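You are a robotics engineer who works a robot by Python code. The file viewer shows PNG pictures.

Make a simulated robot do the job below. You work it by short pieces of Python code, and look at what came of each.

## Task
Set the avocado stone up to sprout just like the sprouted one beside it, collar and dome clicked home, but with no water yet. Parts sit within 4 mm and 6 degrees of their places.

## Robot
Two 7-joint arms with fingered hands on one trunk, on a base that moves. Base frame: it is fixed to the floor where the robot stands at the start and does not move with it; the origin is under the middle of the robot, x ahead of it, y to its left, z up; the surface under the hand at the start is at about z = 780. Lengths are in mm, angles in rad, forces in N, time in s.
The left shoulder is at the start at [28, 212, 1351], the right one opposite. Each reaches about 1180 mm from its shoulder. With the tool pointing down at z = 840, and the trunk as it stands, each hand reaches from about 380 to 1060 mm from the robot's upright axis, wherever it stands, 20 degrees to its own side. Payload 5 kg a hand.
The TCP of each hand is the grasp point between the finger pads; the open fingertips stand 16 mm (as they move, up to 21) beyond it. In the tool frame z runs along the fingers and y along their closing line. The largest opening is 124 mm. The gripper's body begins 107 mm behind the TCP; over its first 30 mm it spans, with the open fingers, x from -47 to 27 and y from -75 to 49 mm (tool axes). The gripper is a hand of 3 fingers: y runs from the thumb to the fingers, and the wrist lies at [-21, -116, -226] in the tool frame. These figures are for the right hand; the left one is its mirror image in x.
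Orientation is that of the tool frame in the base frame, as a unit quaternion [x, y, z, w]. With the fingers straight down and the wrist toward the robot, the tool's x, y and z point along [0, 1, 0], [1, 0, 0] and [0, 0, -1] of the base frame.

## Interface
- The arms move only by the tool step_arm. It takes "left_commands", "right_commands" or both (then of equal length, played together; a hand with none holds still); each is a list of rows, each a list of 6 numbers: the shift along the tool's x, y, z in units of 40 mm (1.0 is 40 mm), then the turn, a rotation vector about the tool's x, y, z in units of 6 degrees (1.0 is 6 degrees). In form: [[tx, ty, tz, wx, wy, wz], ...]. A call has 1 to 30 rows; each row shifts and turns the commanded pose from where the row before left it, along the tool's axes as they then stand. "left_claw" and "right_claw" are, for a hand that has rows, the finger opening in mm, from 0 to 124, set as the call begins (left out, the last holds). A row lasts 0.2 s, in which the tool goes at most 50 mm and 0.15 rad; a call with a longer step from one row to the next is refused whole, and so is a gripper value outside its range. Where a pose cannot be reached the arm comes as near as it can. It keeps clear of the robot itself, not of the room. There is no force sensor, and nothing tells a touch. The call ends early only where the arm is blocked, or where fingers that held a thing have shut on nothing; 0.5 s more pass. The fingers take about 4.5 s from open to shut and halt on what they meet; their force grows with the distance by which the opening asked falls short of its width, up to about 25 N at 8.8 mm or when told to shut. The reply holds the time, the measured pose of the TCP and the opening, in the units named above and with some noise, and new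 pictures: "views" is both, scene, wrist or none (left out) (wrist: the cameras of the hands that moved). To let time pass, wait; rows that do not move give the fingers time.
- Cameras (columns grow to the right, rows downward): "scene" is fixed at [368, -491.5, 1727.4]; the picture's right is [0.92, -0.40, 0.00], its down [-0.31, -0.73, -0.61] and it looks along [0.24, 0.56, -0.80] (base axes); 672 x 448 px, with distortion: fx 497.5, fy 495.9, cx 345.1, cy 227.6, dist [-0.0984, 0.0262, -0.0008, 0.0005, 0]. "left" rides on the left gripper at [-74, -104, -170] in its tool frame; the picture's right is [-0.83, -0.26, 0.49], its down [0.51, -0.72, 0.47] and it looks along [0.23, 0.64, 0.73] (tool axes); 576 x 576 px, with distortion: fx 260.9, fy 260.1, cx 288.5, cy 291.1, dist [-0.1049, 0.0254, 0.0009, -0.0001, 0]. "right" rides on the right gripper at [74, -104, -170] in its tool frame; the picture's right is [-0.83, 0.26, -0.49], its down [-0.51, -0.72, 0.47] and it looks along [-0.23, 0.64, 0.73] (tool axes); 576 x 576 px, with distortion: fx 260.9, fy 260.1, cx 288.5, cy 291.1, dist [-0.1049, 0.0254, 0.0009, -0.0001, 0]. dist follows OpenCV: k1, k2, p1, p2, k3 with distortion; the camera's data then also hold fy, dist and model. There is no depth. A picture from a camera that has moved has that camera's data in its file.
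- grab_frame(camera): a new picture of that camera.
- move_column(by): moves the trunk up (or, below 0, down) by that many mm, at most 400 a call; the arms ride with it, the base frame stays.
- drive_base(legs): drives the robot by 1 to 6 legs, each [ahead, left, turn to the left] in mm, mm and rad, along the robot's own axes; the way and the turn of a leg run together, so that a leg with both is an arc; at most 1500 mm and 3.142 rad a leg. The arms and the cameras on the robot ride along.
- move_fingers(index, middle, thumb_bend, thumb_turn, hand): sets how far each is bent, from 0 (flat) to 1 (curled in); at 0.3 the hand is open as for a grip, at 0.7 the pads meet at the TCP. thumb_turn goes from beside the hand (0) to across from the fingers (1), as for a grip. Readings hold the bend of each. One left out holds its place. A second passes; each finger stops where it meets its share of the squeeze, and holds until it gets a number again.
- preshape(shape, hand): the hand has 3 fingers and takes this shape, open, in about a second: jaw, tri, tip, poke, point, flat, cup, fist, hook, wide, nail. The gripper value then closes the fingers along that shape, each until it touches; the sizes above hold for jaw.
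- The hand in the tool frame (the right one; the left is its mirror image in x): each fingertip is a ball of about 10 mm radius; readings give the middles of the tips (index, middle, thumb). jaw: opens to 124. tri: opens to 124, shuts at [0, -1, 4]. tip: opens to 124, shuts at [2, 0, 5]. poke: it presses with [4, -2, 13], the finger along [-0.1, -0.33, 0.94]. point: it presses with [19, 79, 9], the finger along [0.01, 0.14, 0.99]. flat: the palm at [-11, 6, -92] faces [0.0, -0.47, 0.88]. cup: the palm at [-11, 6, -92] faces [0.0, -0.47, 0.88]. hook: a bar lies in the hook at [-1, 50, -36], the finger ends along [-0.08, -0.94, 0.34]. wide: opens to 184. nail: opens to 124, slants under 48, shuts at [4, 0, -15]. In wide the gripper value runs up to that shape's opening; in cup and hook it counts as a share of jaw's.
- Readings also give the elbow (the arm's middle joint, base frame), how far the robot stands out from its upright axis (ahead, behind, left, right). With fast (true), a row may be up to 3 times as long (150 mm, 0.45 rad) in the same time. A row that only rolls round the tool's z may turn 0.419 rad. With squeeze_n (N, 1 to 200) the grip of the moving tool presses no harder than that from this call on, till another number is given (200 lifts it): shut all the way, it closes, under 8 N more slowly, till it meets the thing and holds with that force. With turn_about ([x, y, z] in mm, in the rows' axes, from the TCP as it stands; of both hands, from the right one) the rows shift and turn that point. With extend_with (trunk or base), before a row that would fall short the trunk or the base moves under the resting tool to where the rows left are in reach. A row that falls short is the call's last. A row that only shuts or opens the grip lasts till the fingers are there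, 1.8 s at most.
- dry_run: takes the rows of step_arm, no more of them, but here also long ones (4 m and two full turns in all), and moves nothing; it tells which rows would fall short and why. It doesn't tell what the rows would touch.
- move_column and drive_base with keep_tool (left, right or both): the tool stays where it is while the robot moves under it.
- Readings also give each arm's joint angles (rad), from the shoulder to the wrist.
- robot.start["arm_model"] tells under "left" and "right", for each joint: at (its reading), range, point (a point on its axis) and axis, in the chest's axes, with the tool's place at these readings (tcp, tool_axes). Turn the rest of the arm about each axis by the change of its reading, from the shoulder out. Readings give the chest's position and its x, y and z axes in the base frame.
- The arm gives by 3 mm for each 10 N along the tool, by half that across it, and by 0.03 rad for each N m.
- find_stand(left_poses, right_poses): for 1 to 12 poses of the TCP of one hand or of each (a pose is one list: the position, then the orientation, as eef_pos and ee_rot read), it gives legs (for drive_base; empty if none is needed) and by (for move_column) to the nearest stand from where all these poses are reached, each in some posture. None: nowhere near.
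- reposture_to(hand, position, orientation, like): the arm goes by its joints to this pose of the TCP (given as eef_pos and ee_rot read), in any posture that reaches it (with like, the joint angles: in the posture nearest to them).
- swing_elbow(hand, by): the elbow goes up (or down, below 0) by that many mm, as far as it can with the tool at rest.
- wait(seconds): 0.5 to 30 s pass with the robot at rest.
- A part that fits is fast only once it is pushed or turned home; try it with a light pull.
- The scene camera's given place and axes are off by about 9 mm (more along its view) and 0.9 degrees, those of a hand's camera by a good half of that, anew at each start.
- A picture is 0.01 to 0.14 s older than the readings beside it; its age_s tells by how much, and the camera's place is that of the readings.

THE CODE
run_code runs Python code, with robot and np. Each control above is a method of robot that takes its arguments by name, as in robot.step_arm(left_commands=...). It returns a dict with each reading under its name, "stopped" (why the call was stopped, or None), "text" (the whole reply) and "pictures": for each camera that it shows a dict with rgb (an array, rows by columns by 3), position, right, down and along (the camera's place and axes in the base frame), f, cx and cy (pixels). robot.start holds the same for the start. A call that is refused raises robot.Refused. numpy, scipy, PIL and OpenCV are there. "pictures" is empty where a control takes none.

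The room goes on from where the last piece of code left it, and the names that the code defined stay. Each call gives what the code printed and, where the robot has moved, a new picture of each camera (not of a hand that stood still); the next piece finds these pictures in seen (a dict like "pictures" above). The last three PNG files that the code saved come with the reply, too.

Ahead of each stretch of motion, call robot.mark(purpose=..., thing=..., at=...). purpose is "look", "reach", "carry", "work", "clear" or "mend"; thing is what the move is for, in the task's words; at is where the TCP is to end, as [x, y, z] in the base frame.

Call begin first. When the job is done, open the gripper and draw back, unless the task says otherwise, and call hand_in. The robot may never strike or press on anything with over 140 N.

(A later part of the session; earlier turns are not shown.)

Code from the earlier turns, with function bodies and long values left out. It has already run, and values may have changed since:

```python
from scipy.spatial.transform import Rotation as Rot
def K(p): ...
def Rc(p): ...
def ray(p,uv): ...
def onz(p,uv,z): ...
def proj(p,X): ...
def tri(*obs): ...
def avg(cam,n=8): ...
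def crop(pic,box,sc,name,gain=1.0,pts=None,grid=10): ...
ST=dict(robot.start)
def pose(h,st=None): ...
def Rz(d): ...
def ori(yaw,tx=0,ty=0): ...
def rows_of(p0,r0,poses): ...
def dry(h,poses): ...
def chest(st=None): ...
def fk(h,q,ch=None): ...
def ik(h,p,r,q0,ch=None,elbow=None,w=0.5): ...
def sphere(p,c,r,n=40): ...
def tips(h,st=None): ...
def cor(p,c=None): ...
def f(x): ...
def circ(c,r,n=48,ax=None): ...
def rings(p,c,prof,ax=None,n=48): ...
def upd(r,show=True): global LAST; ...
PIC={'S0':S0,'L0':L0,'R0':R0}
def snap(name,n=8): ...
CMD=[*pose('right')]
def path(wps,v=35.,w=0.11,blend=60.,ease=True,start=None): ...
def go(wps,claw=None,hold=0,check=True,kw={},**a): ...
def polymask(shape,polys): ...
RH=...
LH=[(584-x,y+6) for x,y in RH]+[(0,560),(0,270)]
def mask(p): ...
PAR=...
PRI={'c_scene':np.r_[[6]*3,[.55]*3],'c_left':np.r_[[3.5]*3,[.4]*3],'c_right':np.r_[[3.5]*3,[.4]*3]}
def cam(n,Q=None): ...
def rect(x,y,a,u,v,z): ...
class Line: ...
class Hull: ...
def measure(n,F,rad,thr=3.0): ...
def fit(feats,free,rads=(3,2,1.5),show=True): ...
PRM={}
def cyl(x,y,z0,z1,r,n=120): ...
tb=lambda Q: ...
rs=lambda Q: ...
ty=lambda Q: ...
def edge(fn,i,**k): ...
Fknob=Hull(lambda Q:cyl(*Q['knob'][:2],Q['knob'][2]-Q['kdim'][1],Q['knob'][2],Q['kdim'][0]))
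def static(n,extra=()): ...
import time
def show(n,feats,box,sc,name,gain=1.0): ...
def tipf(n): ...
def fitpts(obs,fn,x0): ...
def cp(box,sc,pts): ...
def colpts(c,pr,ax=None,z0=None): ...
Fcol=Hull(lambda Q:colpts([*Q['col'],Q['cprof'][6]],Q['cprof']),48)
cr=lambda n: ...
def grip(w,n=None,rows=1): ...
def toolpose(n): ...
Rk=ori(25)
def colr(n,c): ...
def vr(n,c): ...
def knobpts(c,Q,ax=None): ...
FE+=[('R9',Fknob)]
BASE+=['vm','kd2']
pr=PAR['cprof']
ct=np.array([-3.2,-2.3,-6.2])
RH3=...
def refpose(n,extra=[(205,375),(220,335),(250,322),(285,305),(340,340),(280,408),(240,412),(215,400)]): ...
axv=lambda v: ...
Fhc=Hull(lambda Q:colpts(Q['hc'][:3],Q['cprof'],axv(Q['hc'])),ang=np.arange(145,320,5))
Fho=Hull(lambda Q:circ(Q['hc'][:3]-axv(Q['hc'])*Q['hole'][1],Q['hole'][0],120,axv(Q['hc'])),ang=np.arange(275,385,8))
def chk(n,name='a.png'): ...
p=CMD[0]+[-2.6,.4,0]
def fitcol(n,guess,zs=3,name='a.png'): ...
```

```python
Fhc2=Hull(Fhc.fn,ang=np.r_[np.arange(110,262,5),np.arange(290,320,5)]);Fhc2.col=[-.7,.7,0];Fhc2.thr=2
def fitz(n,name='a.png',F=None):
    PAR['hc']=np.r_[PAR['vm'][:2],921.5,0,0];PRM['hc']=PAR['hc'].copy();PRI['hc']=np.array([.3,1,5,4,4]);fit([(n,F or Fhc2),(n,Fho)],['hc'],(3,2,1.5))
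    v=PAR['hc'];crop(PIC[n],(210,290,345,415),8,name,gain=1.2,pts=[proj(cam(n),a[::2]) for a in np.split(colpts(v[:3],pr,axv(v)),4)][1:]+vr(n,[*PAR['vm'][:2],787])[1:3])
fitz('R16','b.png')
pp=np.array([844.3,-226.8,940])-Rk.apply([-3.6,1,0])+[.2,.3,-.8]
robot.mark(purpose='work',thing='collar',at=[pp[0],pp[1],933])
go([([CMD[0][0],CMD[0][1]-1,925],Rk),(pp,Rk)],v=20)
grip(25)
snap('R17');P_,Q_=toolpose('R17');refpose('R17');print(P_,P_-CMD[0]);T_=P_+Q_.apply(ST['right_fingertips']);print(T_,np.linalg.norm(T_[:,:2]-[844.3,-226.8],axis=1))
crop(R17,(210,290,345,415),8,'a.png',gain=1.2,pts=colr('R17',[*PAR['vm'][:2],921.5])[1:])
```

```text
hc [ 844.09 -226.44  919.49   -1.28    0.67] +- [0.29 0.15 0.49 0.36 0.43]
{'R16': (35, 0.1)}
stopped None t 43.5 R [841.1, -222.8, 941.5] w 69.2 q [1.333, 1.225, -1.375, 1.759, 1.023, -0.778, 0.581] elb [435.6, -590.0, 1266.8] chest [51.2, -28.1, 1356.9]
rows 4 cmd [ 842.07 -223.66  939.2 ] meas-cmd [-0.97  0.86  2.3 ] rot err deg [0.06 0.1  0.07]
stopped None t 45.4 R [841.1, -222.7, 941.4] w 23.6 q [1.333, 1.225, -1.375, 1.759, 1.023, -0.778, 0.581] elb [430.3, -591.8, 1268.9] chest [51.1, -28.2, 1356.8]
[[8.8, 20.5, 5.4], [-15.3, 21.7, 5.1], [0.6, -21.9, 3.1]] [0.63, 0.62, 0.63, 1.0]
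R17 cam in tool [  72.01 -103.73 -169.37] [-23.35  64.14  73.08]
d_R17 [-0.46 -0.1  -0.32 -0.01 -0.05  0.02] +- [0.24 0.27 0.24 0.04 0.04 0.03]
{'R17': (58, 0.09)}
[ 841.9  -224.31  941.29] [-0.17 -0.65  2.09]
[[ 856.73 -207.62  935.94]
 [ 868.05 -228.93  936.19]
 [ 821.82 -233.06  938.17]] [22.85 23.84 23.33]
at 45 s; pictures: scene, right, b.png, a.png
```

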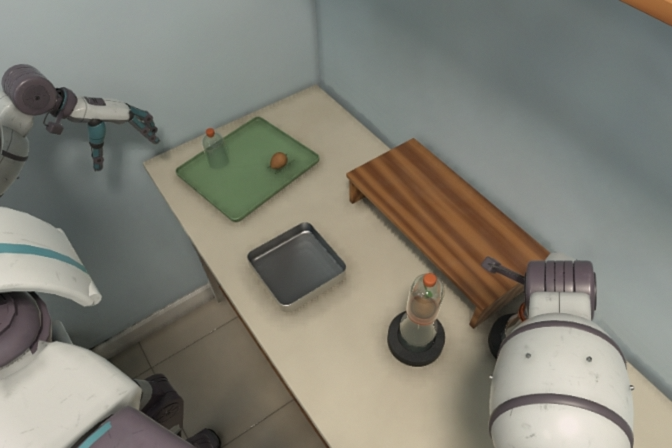

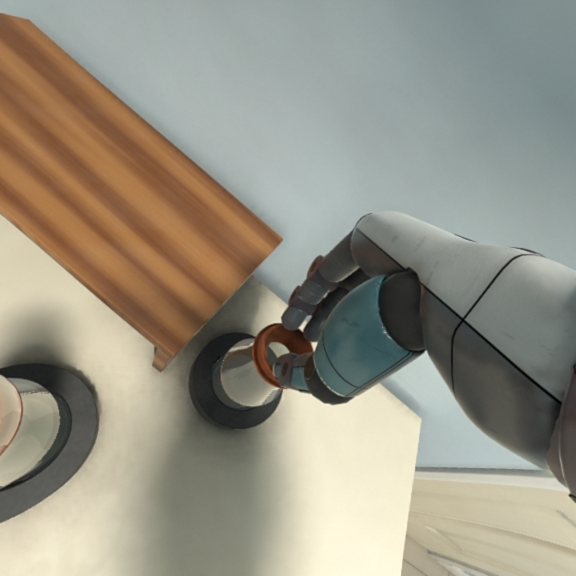

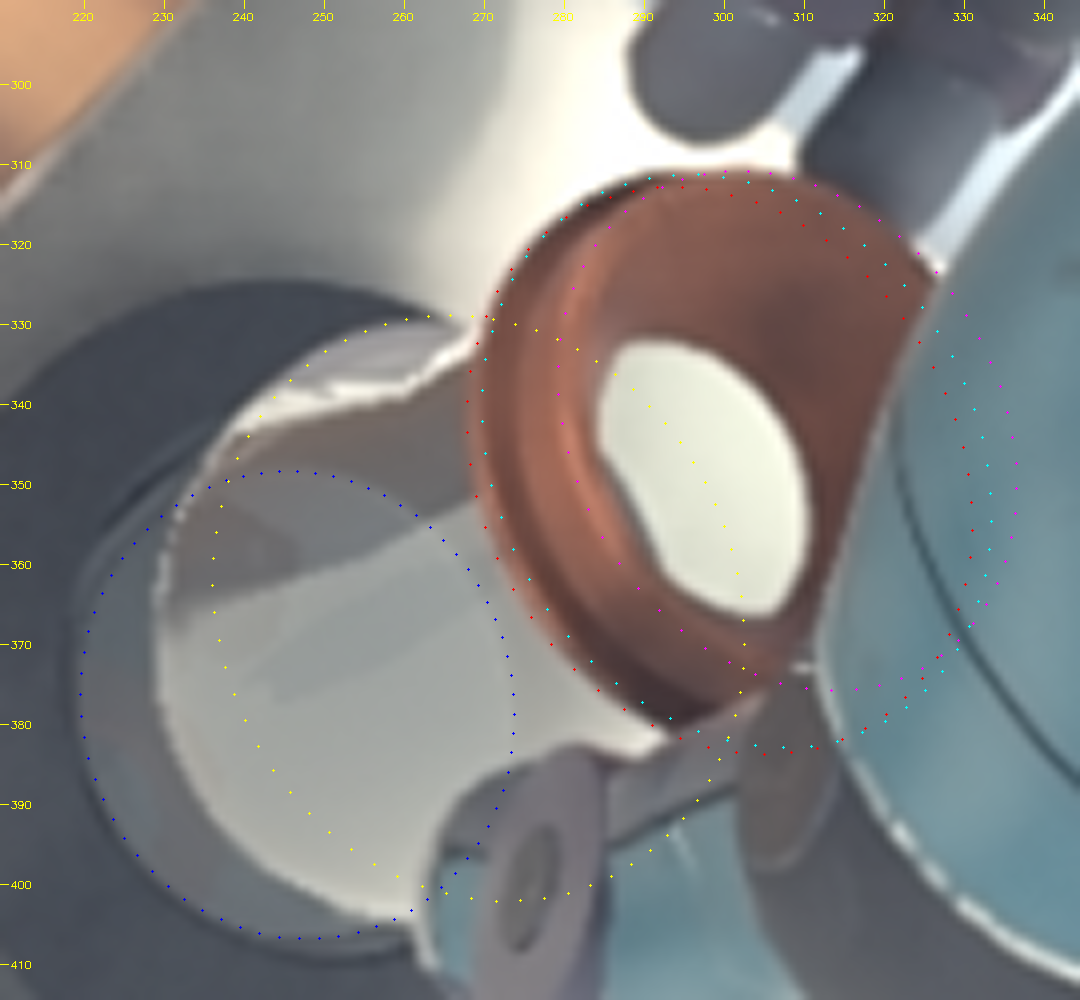

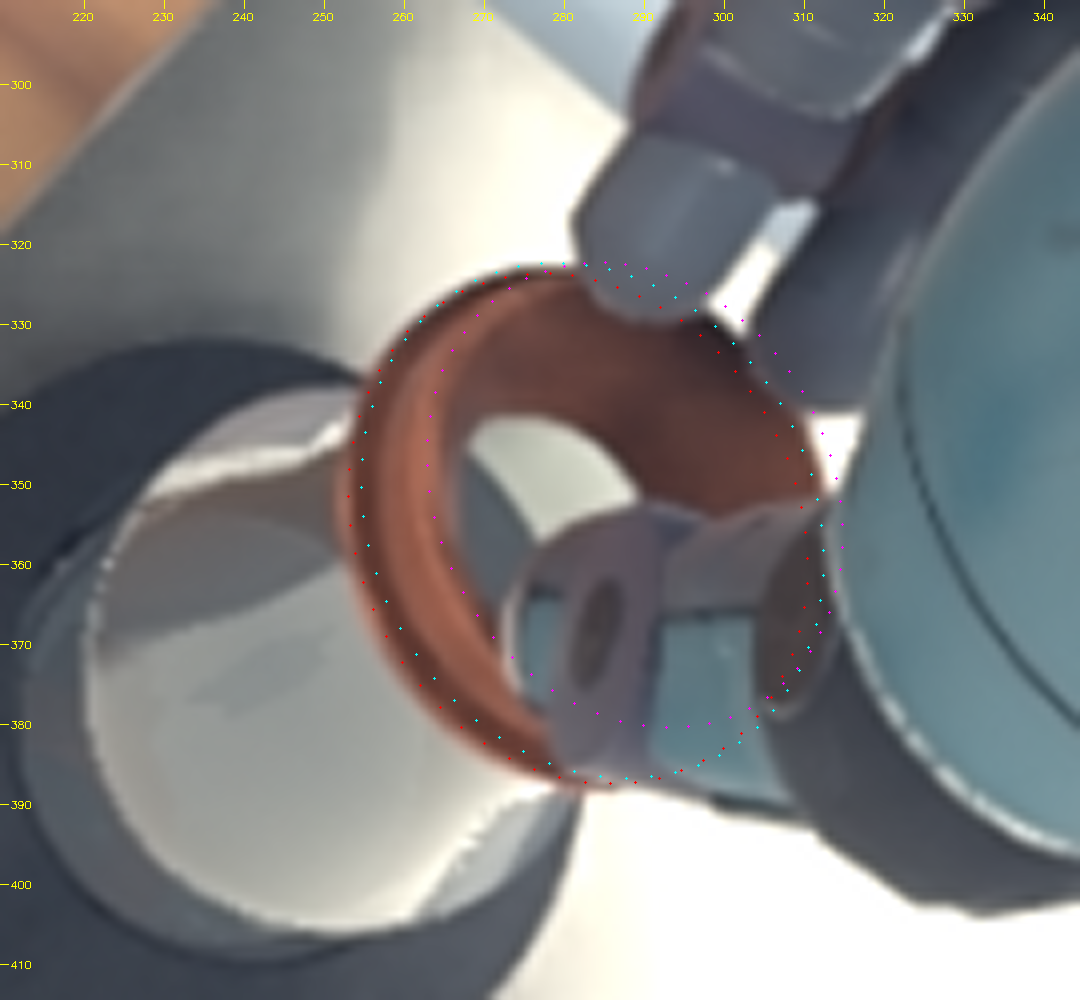

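```python
p=CMD[0].copy()
go([([p[0],p[1],920],Rk)],v=4,claw=30,hold=1)
snap('R18');P_,Q_=toolpose('R18');refpose('R18');print(P_,P_-CMD[0],ST['right_fingertips']);T_=P_+Q_.apply(ST['right_fingertips']);print(T_,np.linalg.norm(T_[:,:2]-[844.3,-226.8],axis=1))
crop(R18,(210,290,345,415),8,'a.png',gain=1.2,pts=colr('R18',[844.1,-226.5,919.7])[1:])
```

```text
stopped None t 47.0 R [841.3, -222.1, 936.1] w 31.2 q [1.314, 1.218, -1.374, 1.752, 0.991, -0.759, 0.595] elb [431.4, -588.0, 1263.8] chest [48.2, -26.3, 1356.6]
rows 8 cmd [ 842.07 -223.66  920.  ] meas-cmd [-0.77  1.56 16.1 ] rot err deg [ 0.05 -0.98  0.  ]
R18 cam in tool [  73.09 -102.4  -170.03] [-23.05  64.2   73.12]
d_R18 [ 0.08  0.98 -0.   -0.1  -0.01 -0.07] +- [0.24 0.27 0.25 0.05 0.05 0.04]
{'R18': (55, 0.11)}
[ 842.81 -221.62  936.59] [ 0.74  2.04 16.59] [[9.2, 25.5, 4.7], [-15.8, 23.9, 4.0], [0.0, -26.2, 3.2]]
[[ 862.04 -202.43  932.24]
 [ 871.23 -225.73  933.09]
 [ 819.17 -232.79  932.98]] [30.14 26.95 25.84]
at 47 s; pictures: scene, right, a.png
```

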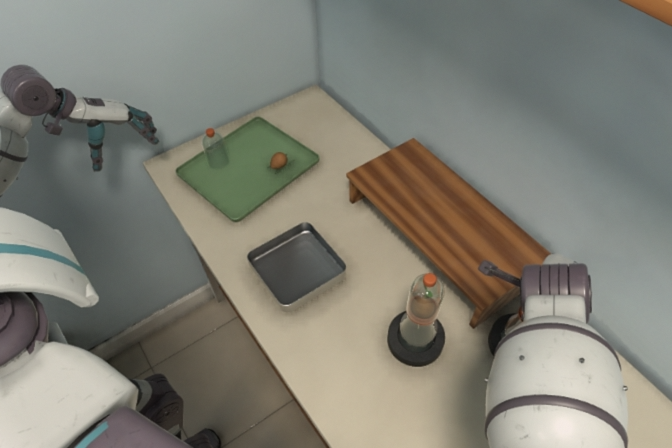

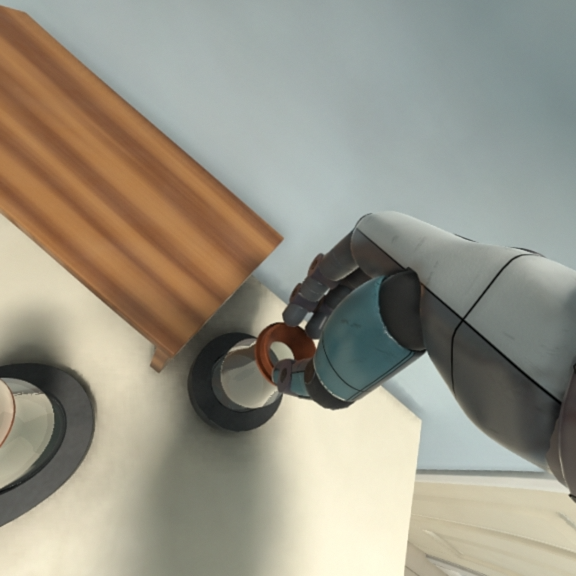

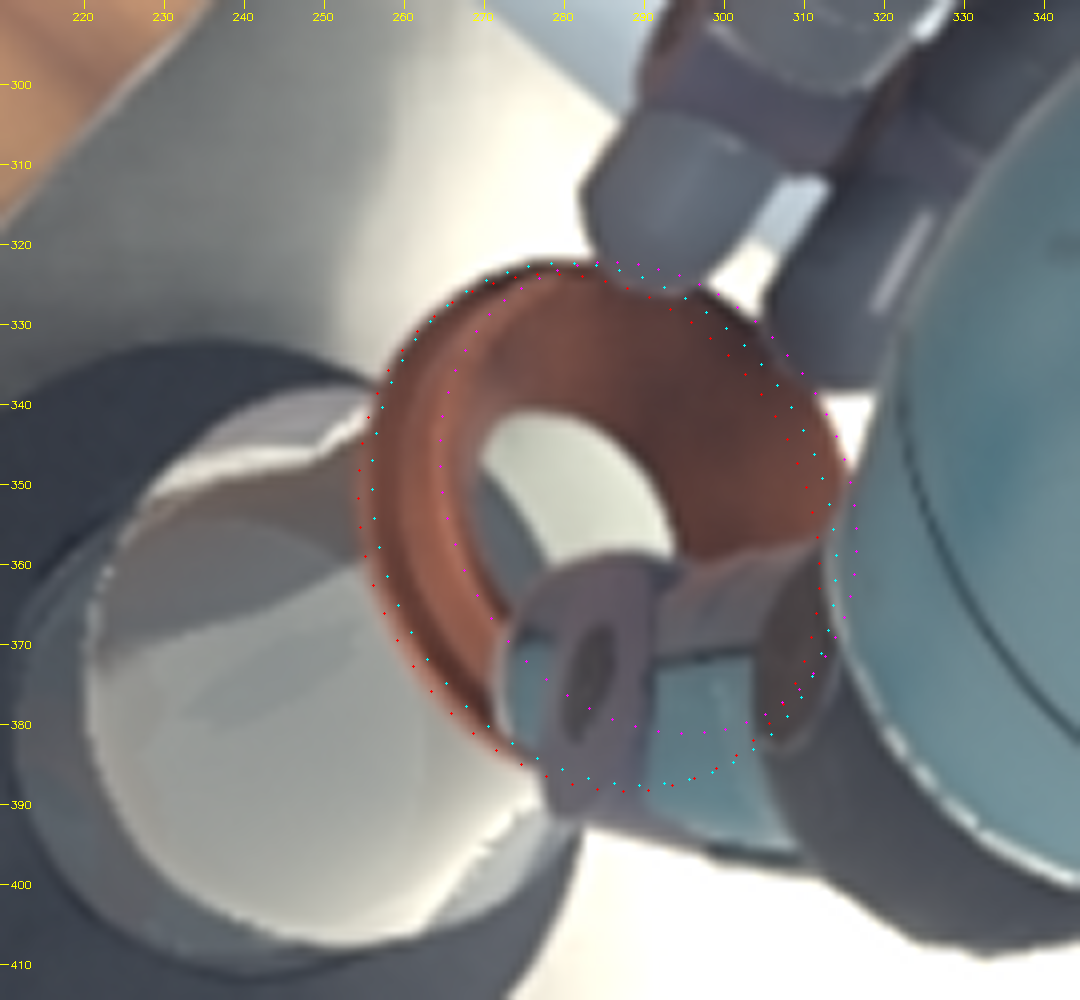

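```python
robot.mark(purpose='work',thing='collar',at=[843,-224,913])
pg=np.array([844.2,-226.6,912.5])-Rk.apply([-3.2,-.8,0])+[.3,.4,0]
go([([pg[0],pg[1],938],Rk)],v=15)
grip(70)
go([(pg,Rk)],v=15)
grip(0,18)
snap('R19');print(toolpose('R19')[0]);refpose('R19')
go([(pg+[0,0,6],Rk)],v=4,hold=1)
snap('R20');print(toolpose('R20')[0],ST['right_fingertips']);refpose('R20')
for n,fn in(('R19','a.png'),('R20','b.png')):
    crop(PIC[n],(210,290,345,415),8,fn,gain=1.2,pts=colr(n,[844.1,-226.5,919.7])[1:]+vr(n,[*PAR['vm'][:2],787])[1:3])
```

```text
stopped None t 48.9 R [842.9, -223.3, 939.2] w 30.6 q [1.321, 1.22, -1.365, 1.751, 1.023, -0.777, 0.576] elb [432.9, -588.3, 1266.1] chest [53.1, -27.5, 1356.5]
rows 3 cmd [ 843.87 -222.96  938.  ] meas-cmd [-0.97 -0.34  1.2 ] rot err deg [ 0.16  0.04 -0.09]
stopped None t 50.1 R [842.6, -223.3, 938.7] w 67.5 q [1.321, 1.22, -1.365, 1.751, 1.023, -0.777, 0.576] elb [432.9, -588.3, 1266.1] chest [53.0, -27.5, 1356.5]
[[8.2, 43.8, 6.0], [-15.5, 44.1, 4.9], [-0.4, -46.5, 4.0]] [0.48, 0.48, 0.49, 1.0]
stopped None t 52.0 R [842.7, -224.1, 915.0] w 67.7 q [1.314, 1.21, -1.4, 1.735, 0.995, -0.737, 0.597] elb [435.7, -585.9, 1262.3] chest [53.4, -27.4, 1356.0]
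rows 4 cmd [ 843.87 -222.96  912.5 ] meas-cmd [-1.17 -1.14  2.5 ] rot err deg [0.16 0.04 0.16]
stopped None t 53.3 R [841.8, -223.6, 915.1] w 50.3 q [1.314, 1.21, -1.4, 1.733, 0.995, -0.737, 0.597] elb [435.7, -585.9, 1262.3] chest [53.4, -27.4, 1356.0]
[[8.7, 34.2, 5.2], [-16.1, 34.1, 5.0], [-0.2, -36.5, 3.6]] [0.55, 0.53, 0.54, 1.0]
R19 cam in tool [  73.52 -104.1  -168.56] [-23.13  64.09  73.18]
[ 841.34 -223.61  913.94]
d_R19 [ 0.58 -0.   -0.08  0.02  0.07  0.02] +- [0.23 0.25 0.23 0.05 0.05 0.03]
{'R19': (53, 0.09)}
stopped None t 54.3 R [841.5, -223.1, 918.8] w 49.1 q [1.318, 1.213, -1.396, 1.738, 0.998, -0.744, 0.595] elb [437.8, -587.9, 1261.4] chest [53.5, -27.4, 1356.0]
rows 4 cmd [ 843.87 -222.96  918.5 ] meas-cmd [-2.37 -0.14  0.3 ] rot err deg [0.06 0.1  0.16]
R20 cam in tool [  72.22 -102.73 -169.87] [-23.35  64.13  73.09]
[ 843.06 -224.08  919.15] [[7.5, 32.5, 4.7], [-16.1, 34.1, 5.0], [0.1, -37.0, 4.3]]
d_R20 [-0.22  0.23 -0.52 -0.02 -0.05  0.01] +- [0.23 0.27 0.24 0.05 0.05 0.04]
{'R20': (46, 0.01)}
at 54 s; pictures: scene, right, a.png, b.png
```

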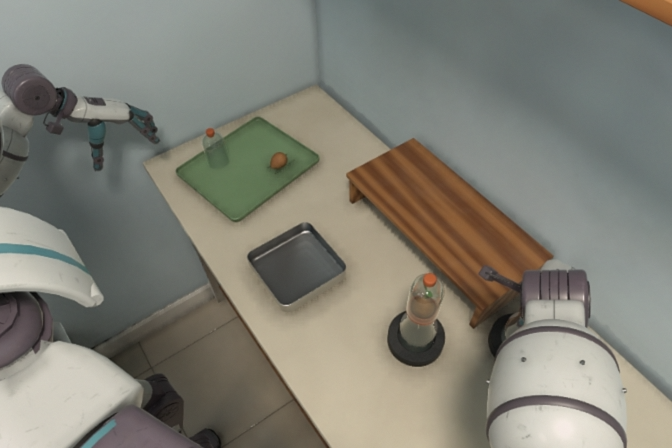

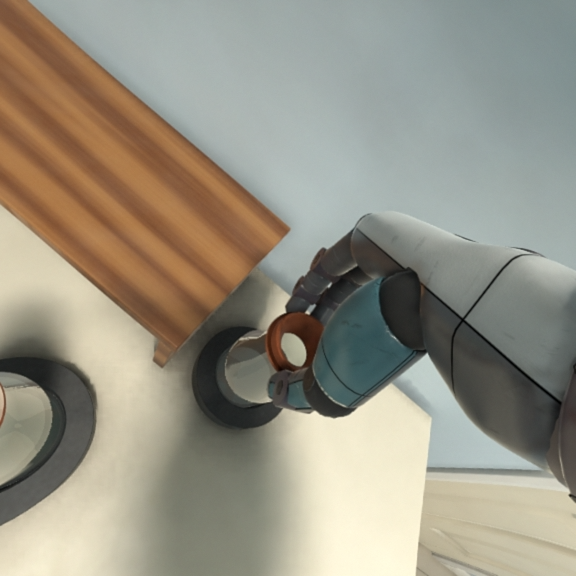

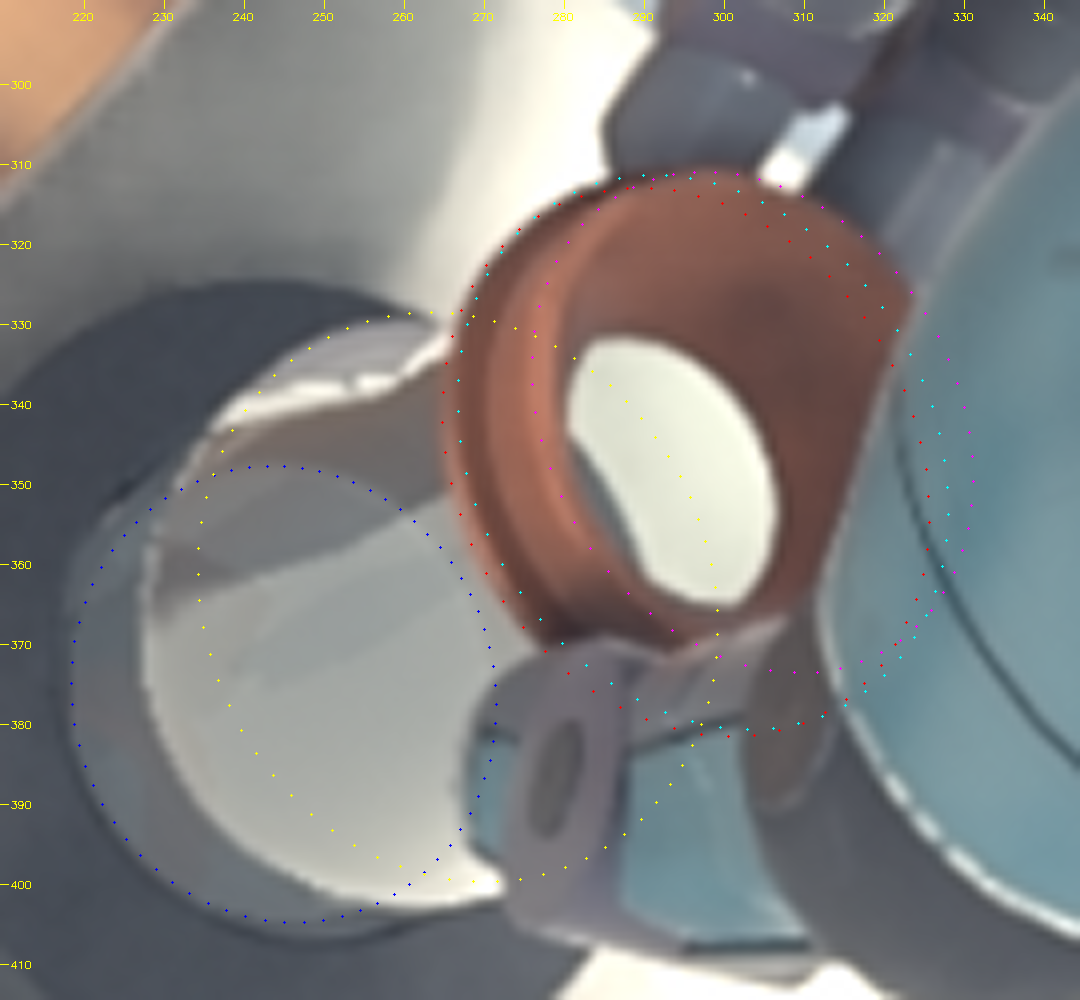

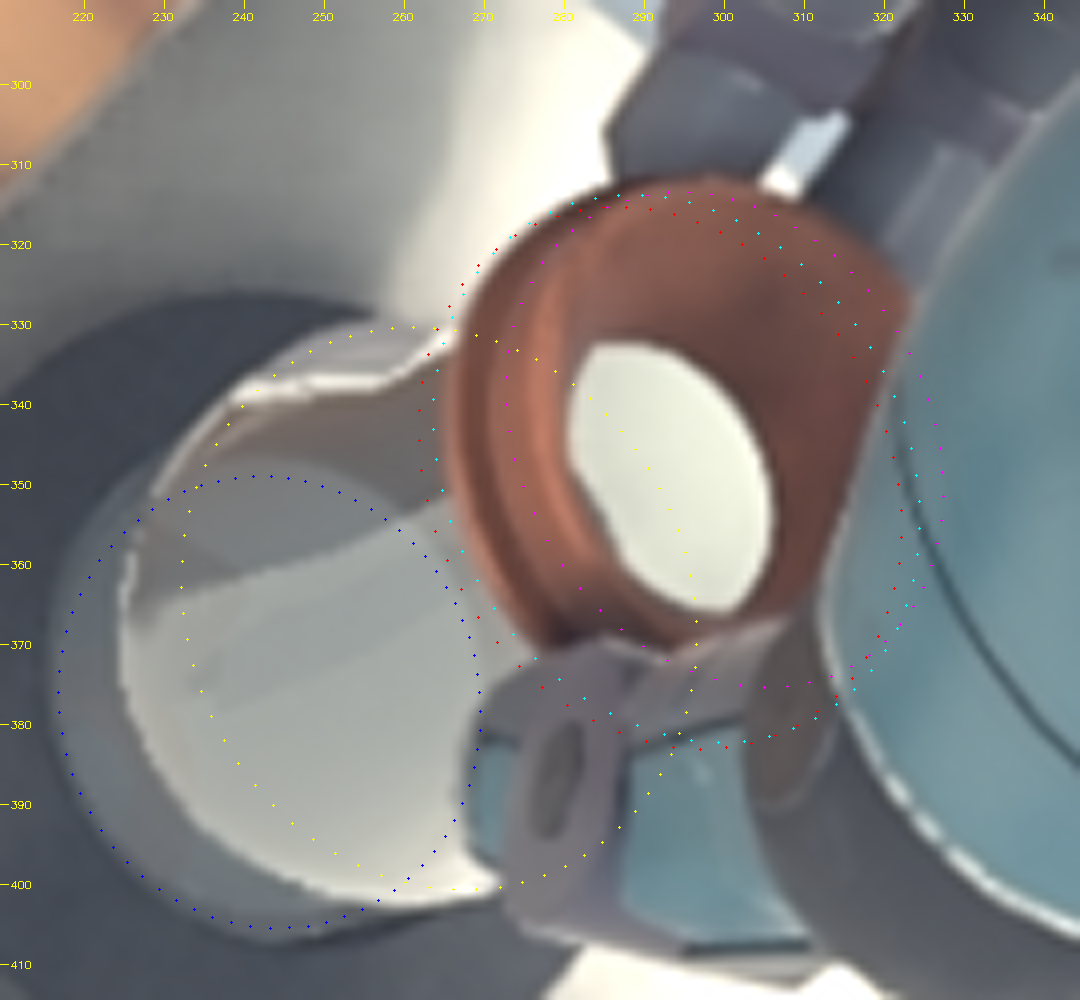

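```python
go([(pg+[0,0,-.3],Rk)],v=4)
robot.mark(purpose='clear',thing='collar',at=[843,-223,1000])
grip(72,200)
snap('R21');print(toolpose('R21')[0]);refpose('R21');fitz('R21','c.png');COLL=PAR['hc'].copy()
for n in('R10','R12'):
    PIC[n]['mask']=polymask((576,576),[RH,RH3,[(258,395),(268,384),(284,379),(303,372),(310,360),(330,400),(300,432),(260,420)]]+([[(260,310),(330,310),(330,390),(260,390)]] if n=='R12' else []))
    fit(static(n,[Fknob]+([Fcol] if n=='R10' else [])),['d_'+n],(2.5,1.5))
from scipy.interpolate import CubicSpline
TH=np.radians([0,20,45,70,95,120,150,180])
def stone_local(rr,nt=37,nr=60):
    t=np.linspace(0,np.pi,nt);rho=CubicSpline(TH,rr,bc_type='clamped')(t);a=np.linspace(0,2*np.pi,nr,endpoint=False)
    return np.c_[np.outer(rho*np.sin(t),np.cos(a)).ravel(),np.outer(rho*np.sin(t),np.sin(a)).ravel(),np.repeat(rho*np.cos(t),nr)]
def sax(v): a,e=np.radians(v[3:5]);return np.array([np.cos(a)*np.cos(e),np.sin(a)*np.cos(e),np.sin(e)])
def stonepts(c,ax,rr): return np.array(c)+Rot.align_vectors([ax],[[0,0,1]])[0].apply(stone_local(rr))
PAR['st']=np.array([564,454,803,197,0.]);PAR['srr']=np.array([29,26,22.5,21,20.5,21,21.5,22.])
PRI['srr']=np.array([5,5,5,5,5,5,5,1.]);PRM['srr']=PAR['srr'].copy();PRI['st']=np.array([9,9,9,20,20.]);PRM['st']=PAR['st'].copy()
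Fst=Hull(lambda Q:stonepts(Q['st'][:3],sax(Q['st']),Q['srr']),48);Fst.col=[-.7,.7,0];Fst.thr=2
fs=[(n,Fst) for n in('R9','R10','R12','L0','SC')]
fit(fs,['st'],(6,4),False);fit(fs,['st','srr'],(3,2,1.5))
show('R10',fs,(200,460,330,576),8,'a.png',1.8);show('L0',fs,(340,340,405,405),14,'b.png')
```

```text
stopped None t 55.4 R [843.9, -224.0, 915.5] w 48.8 q [1.312, 1.206, -1.396, 1.728, 0.998, -0.738, 0.592] elb [436.7, -581.9, 1258.3] chest [53.2, -27.2, 1356.1]
rows 3 cmd [ 843.87 -222.96  912.2 ] meas-cmd [ 0.03 -1.04  3.3 ] rot err deg [0.06 0.1  0.16]
stopped None t 56.8 R [843.0, -223.9, 913.9] w 71.2 q [1.312, 1.206, -1.396, 1.728, 0.997, -0.737, 0.593] elb [436.7, -581.9, 1258.3] chest [53.4, -27.4, 1356.0]
[[9.0, 46.6, 5.4], [-16.1, 44.7, 5.3], [-0.6, -47.2, 3.5]] [0.46, 0.47, 0.47, 1.0]
R21 cam in tool [  73.91 -102.9  -170.26] [-23.28  63.98  73.24]
[ 843.43 -223.56  914.48]
d_R21 [ 0.3   0.31  0.28 -0.02  0.04  0.03] +- [0.23 0.27 0.25 0.05 0.05 0.04]
{'R21': (49, 0.1)}
hc [ 844.13 -225.3   921.59   -0.91    0.42] +- [0.29 0.15 0.5  0.34 0.43]
{'R21': (37, 0.1)}
d_R10 [-0.46  0.24  1.11 -0.08  0.03 -0.04] +- [0.15 0.12 0.1  0.04 0.05 0.03]
{'R10': (94, 0.26)}
d_R12 [ 0.42 -0.52  1.1   0.06  0.08 -0.03] +- [0.24 0.15 0.19 0.04 0.05 0.04]
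{'R12': (77, 0.27)}
st [562.01 454.57 803.93 202.43 -11.44] +- [0.74 0.3  0.29 0.53 2.07]
srr [29.12 25.76 22.   20.14 20.41 21.2  21.65 22.19] +- [0.81 0.65 0.41 0.23 0.07 0.37 0.68 0.79]
{'L0': (48, 0.19), 'R10': (41, 0.55), 'R12': (48, 0.46), 'R9': (48, 0.17), 'SC': (48, 0.32)}
at 57 s; pictures: scene, right, c.png, a.png, b.png
```

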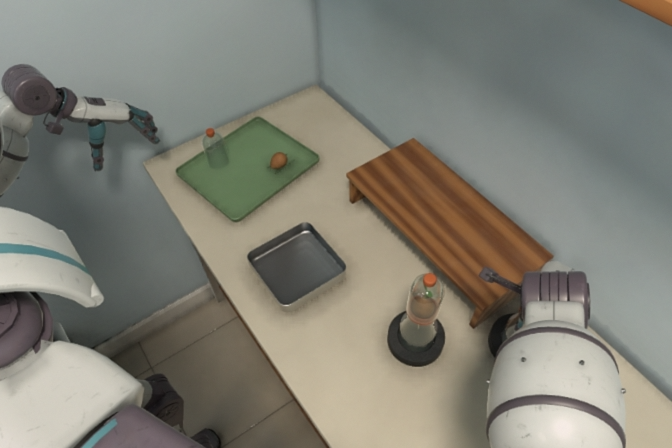

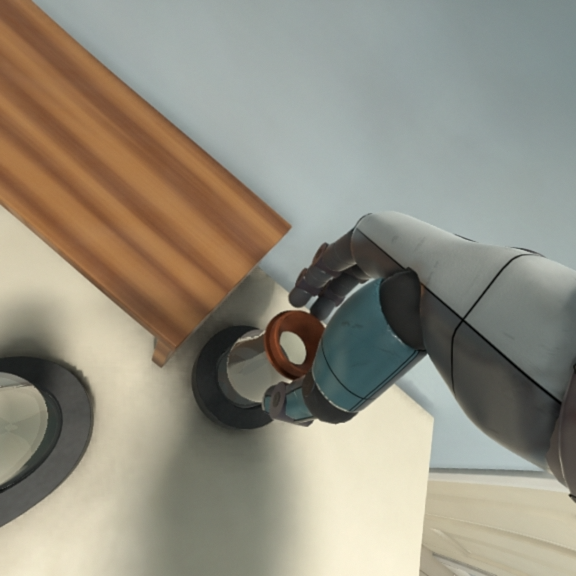

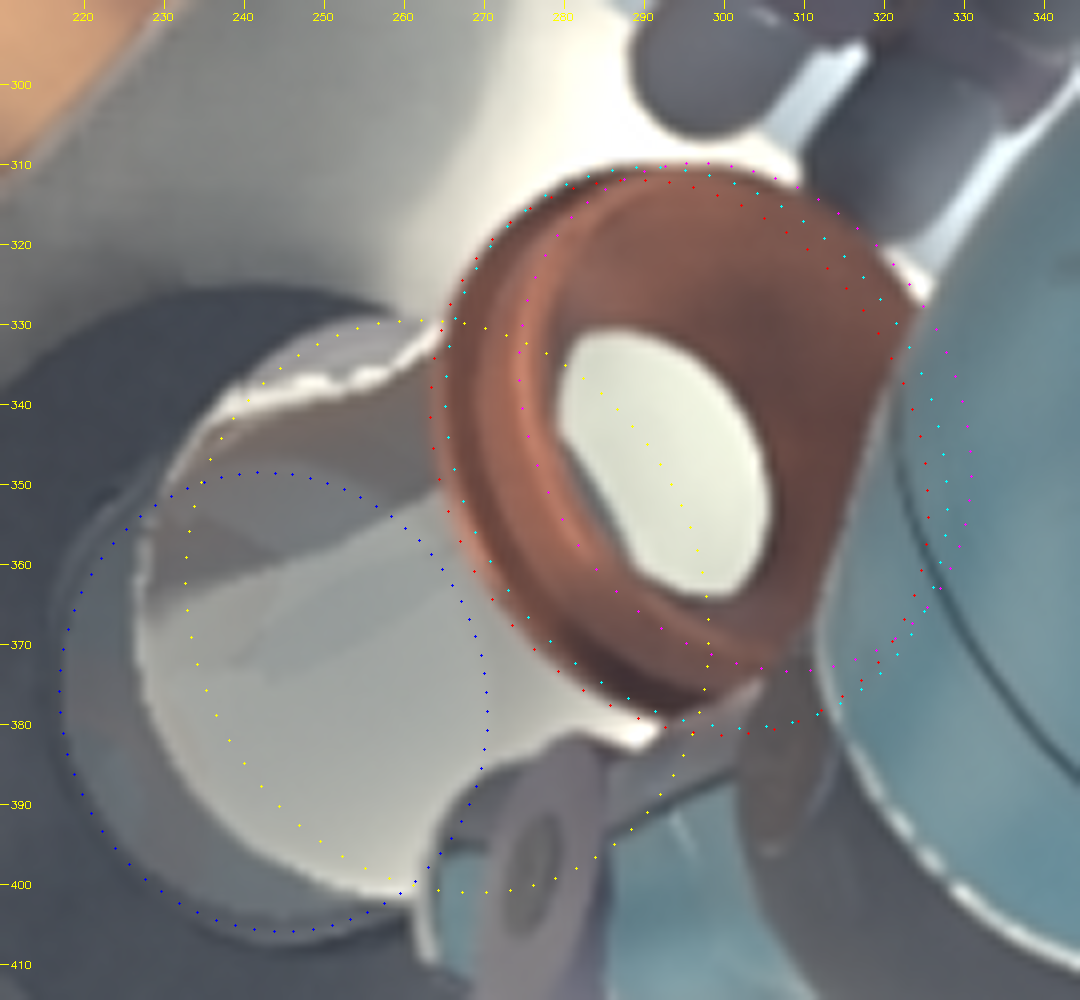

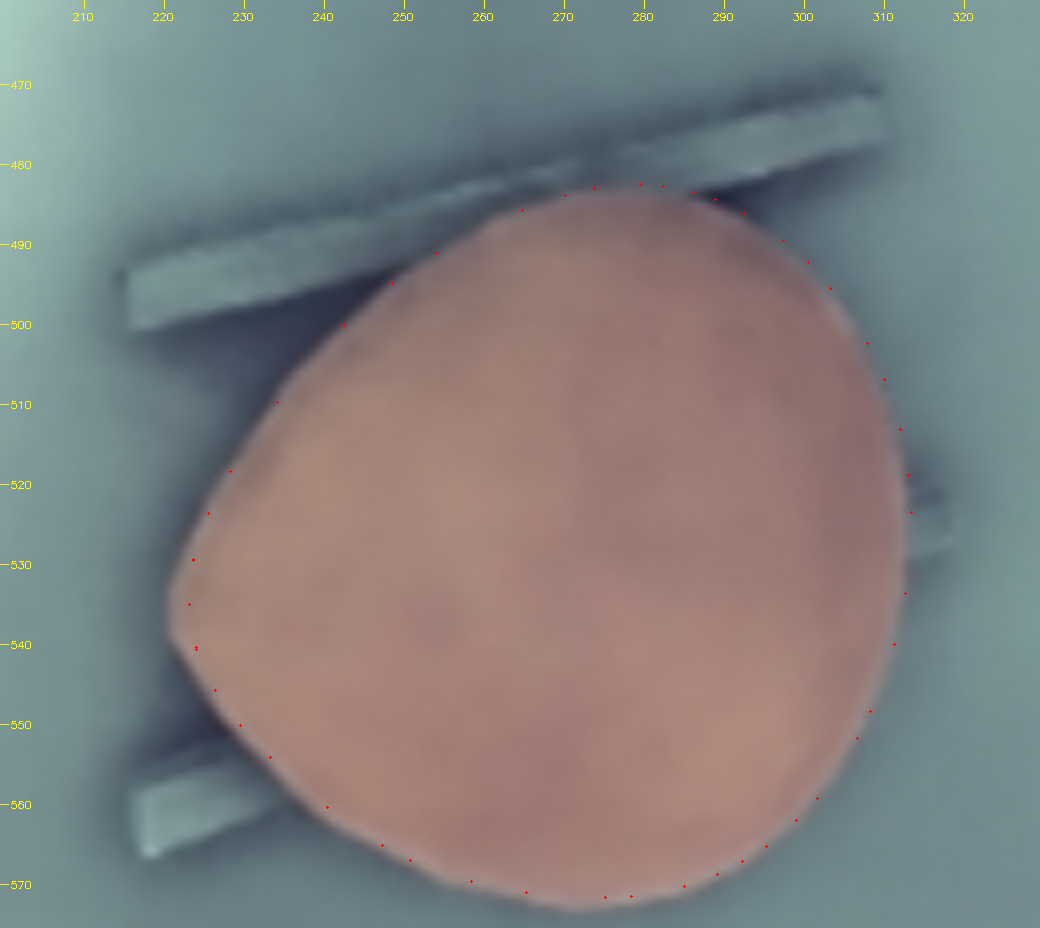

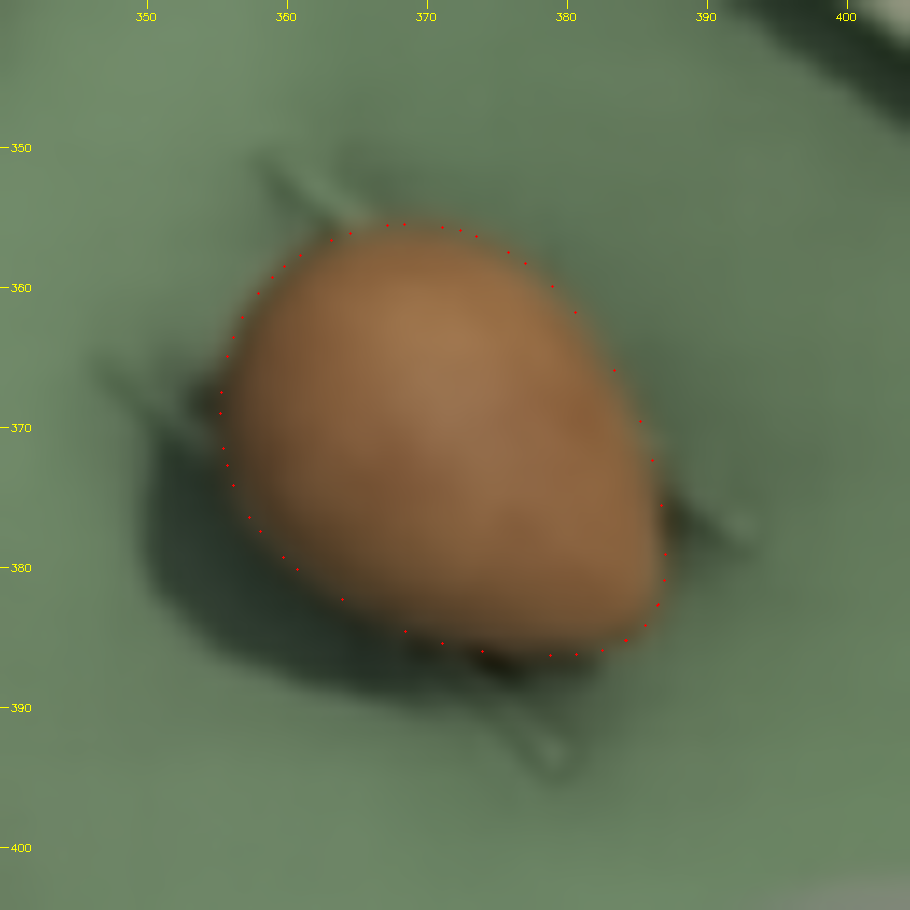

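```python
PAR['k_right']=np.zeros(4);PRI['k_right']=np.array([1.5,1.5,1.5,1.])
def cam(n,Q=None):
    Q=Q or PAR; p=PIC[n]; q=cor(p,Q['c_'+p['cam']]+Q.get('d_'+n,0))
    if 'k_'+p['cam'] in Q:
        k=Q['k_'+p['cam']];q['f']=q['f']+k[0];q['fy']=q['fy']+k[0];q['cx']=q['cx']+k[1];q['cy']=q['cy']+k[2];q['dist']=q['dist']+np.array([k[3]*.01,0,0,0,0])
    return q
from scipy.interpolate import PchipInterpolator
rr0=CubicSpline(TH,PAR['srr'],bc_type='clamped');TH=np.radians([0,5,18,35,55,75,95,120,150,180]);PAR['srr']=rr0(TH)
def stone_local(rr,nt=37,nr=60):
    t=np.linspace(0,np.pi,nt);rho=PchipInterpolator(TH,np.r_[rr[1],rr[1:]])(t);a=np.linspace(0,2*np.pi,nr,endpoint=False)
    return np.c_[np.outer(rho*np.sin(t),np.cos(a)).ravel(),np.outer(rho*np.sin(t),np.sin(a)).ravel(),np.repeat(rho*np.cos(t),nr)]
PRI['srr']=np.array([5]*9+[1.]);PRM['srr']=PAR['srr'].copy()
for n in('L9','L12'): PIC[n]['mask']=polymask((576,576),[LH,[(100,0),(320,0),(322,215),(310,226),(220,240),(100,240)]])
FE+=static('R10',[Fknob,Fcol])+static('R12',[Fknob])+fs+static('L9',[Fst])+static('L12',[Fst])+[('S5',Fst)]
S5['mask']=np.zeros((448,672),bool)
BASE+=['st','srr','k_right']
free=BASE+['d_'+n for n in sorted({n for n,F in FE}) if 'd_'+n in PAR]
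t0=time.time();fit(FE,free,(1.8,));print(time.time()-t0)
show('R10',fs,(200,460,330,576),8,'a.png',1.8);show('S5',FE,(258,140,300,180),22,'b.png');show('L9',FE,(322,166,368,212),20,'c.png')
```

```text
c_scene [-6.21 -3.37  2.56  0.33 -0.66  0.17] +- [1.05 1.12 1.07 0.04 0.05 0.04]
c_left [-4.47 -1.79  2.27 -0.2  -0.41 -0.27] +- [0.68 0.63 0.92 0.05 0.05 0.04]
c_right [-4.21 -1.59  0.34 -0.61  0.16 -0.25] +- [0.63 0.6  0.93 0.08 0.08 0.03]
table [218.7  626.5   12.83 576.87 778.97] +- [0.5  0.56 0.04 0.73 1.13]
riser [682.05 273.11  12.74 205.42 449.14 878.11] +- [13.73  3.15  0.06 14.08  0.75  1.14]
tray [396.43 308.54  24.12 300.55 256.   795.53] +- [0.44 0.36 0.05 0.44 0.38 1.12]
knob [414.83 538.07 893.48] +- [0.43 0.37 1.2 ]
kdim [10.43 12.39] +- [0.05 0.55]
ex [ 658.64 -133.69 1021.69] +- [0.47 0.36 1.23]
co [ 844.81 -226.01] +- [0.55 0.44]
cdim [ 58.02 803.02  37.84] +- [0.11 1.16 0.11]
tipr [9.66] +- [0.64]
cdim2 [58.03] +- [0.11]
col [552.86 569.5 ] +- [0.49 0.44]
cprof [ 19.56 786.19  29.52 796.26 799.28  26.03 808.36] +- [1.89 1.58 0.12 1.14 1.24 0.3  1.16]
vm [ 843.53 -226.85  909.81   25.72] +- [1.21 0.5  1.64 0.23]
kd2 [10.62  1.81] +- [0.05 0.57]
st [562.46 454.57 802.71 202.5  -11.24] +- [0.76 0.44 1.12 0.35 0.96]
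srr [29.12 28.96 26.09 23.32 20.99 20.12 20.46 21.25 21.78 22.14] +- [5.   0.64 0.56 0.42 0.29 0.18 0.07 0.3  0.57 0.68]
k_right [-1.03 -0.52 -0.96 -0.06] +- [0.34 0.49 0.45 0.08]
d_L0 [-0.1   0.15 -0.42  0.01  0.04 -0.09] +- [0.3  0.31 0.32 0.04 0.04 0.04]
d_L1 [ 0.09 -0.15  0.1  -0.01  0.02  0.06] +- [0.32 0.3  0.35 0.04 0.04 0.04]
d_L12 [ 0.29 -0.21  0.17 -0.    0.02  0.04] +- [0.34 0.33 0.37 0.04 0.04 0.04]
d_L2 [-0.47  0.45  0.01  0.   -0.08 -0.03] +- [0.31 0.32 0.36 0.04 0.04 0.04]
d_L9 [ 0.14 -0.26  0.17 -0.   -0.    0.02] +- [0.34 0.33 0.37 0.04 0.04 0.04]
d_R0 [ 0.1  -0.36  0.12 -0.03 -0.03 -0.02] +- [0.31 0.32 0.25 0.04 0.04 0.04]
d_R10 [-0.29  0.21  0.48 -0.03 -0.03 -0.11] +- [0.23 0.23 0.23 0.04 0.05 0.03]
d_R12 [ 0.19 -0.3   0.65  0.01  0.08  0.07] +- [0.25 0.24 0.22 0.04 0.05 0.04]
d_R2 [-0.18 -0.25  0.09  0.01 -0.04  0.04] +- [0.32 0.33 0.34 0.04 0.04 0.03]
d_R3 [-0.23  0.4  -0.15  0.02 -0.01 -0.04] +- [0.27 0.27 0.28 0.04 0.04 0.04]
d_R4 [ 0.59 -0.34 -0.46 -0.02  0.02 -0.02] +- [0.26 0.26 0.25 0.04 0.04 0.04]
d_R5 [ 0.58 -0.21  0.09  0.04  0.08  0.03] +- [0.28 0.3  0.28 0.05 0.05 0.04]
d_R6 [ 0.73  0.28 -0.55 -0.01  0.05  0.01] +- [0.28 0.29 0.26 0.05 0.05 0.04]
d_R7 [-0.4  -0.06  0.11  0.01 -0.04 -0.01] +- [0.27 0.29 0.26 0.05 0.05 0.04]
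d_R8 [-0.43  0.24 -0.01 -0.04 -0.04 -0.01] +- [0.27 0.29 0.27 0.05 0.05 0.04]
d_R9 [-0.71  0.38 -0.37  0.02 -0.04  0.05] +- [0.23 0.23 0.21 0.04 0.04 0.03]
{'L0': (210, 0.15), 'L1': (100, 0.1), 'L12': (102, 0.1), 'L2': (166, 0.15), 'L9': (101, 0.1), 'R0': (119, 0.11), 'R10': (136, 0.16), 'R12': (126, 0.16), 'R2': (135, 0.12), 'R3': (161, 0.14), 'R4': (131, 0.12), 'R5': (83, 0.09), 'R6': (57, 0.09), 'R7': (61, 0.07), 'R8': (78, 0.08), 'R9': (161, 0.11), 'S5': (48, 0.35), 'S9': (18, 0.95), 'SC': (433, 0.13)}
61.81595516204834
at 57 s; pictures: a.png, b.png, c.png
```

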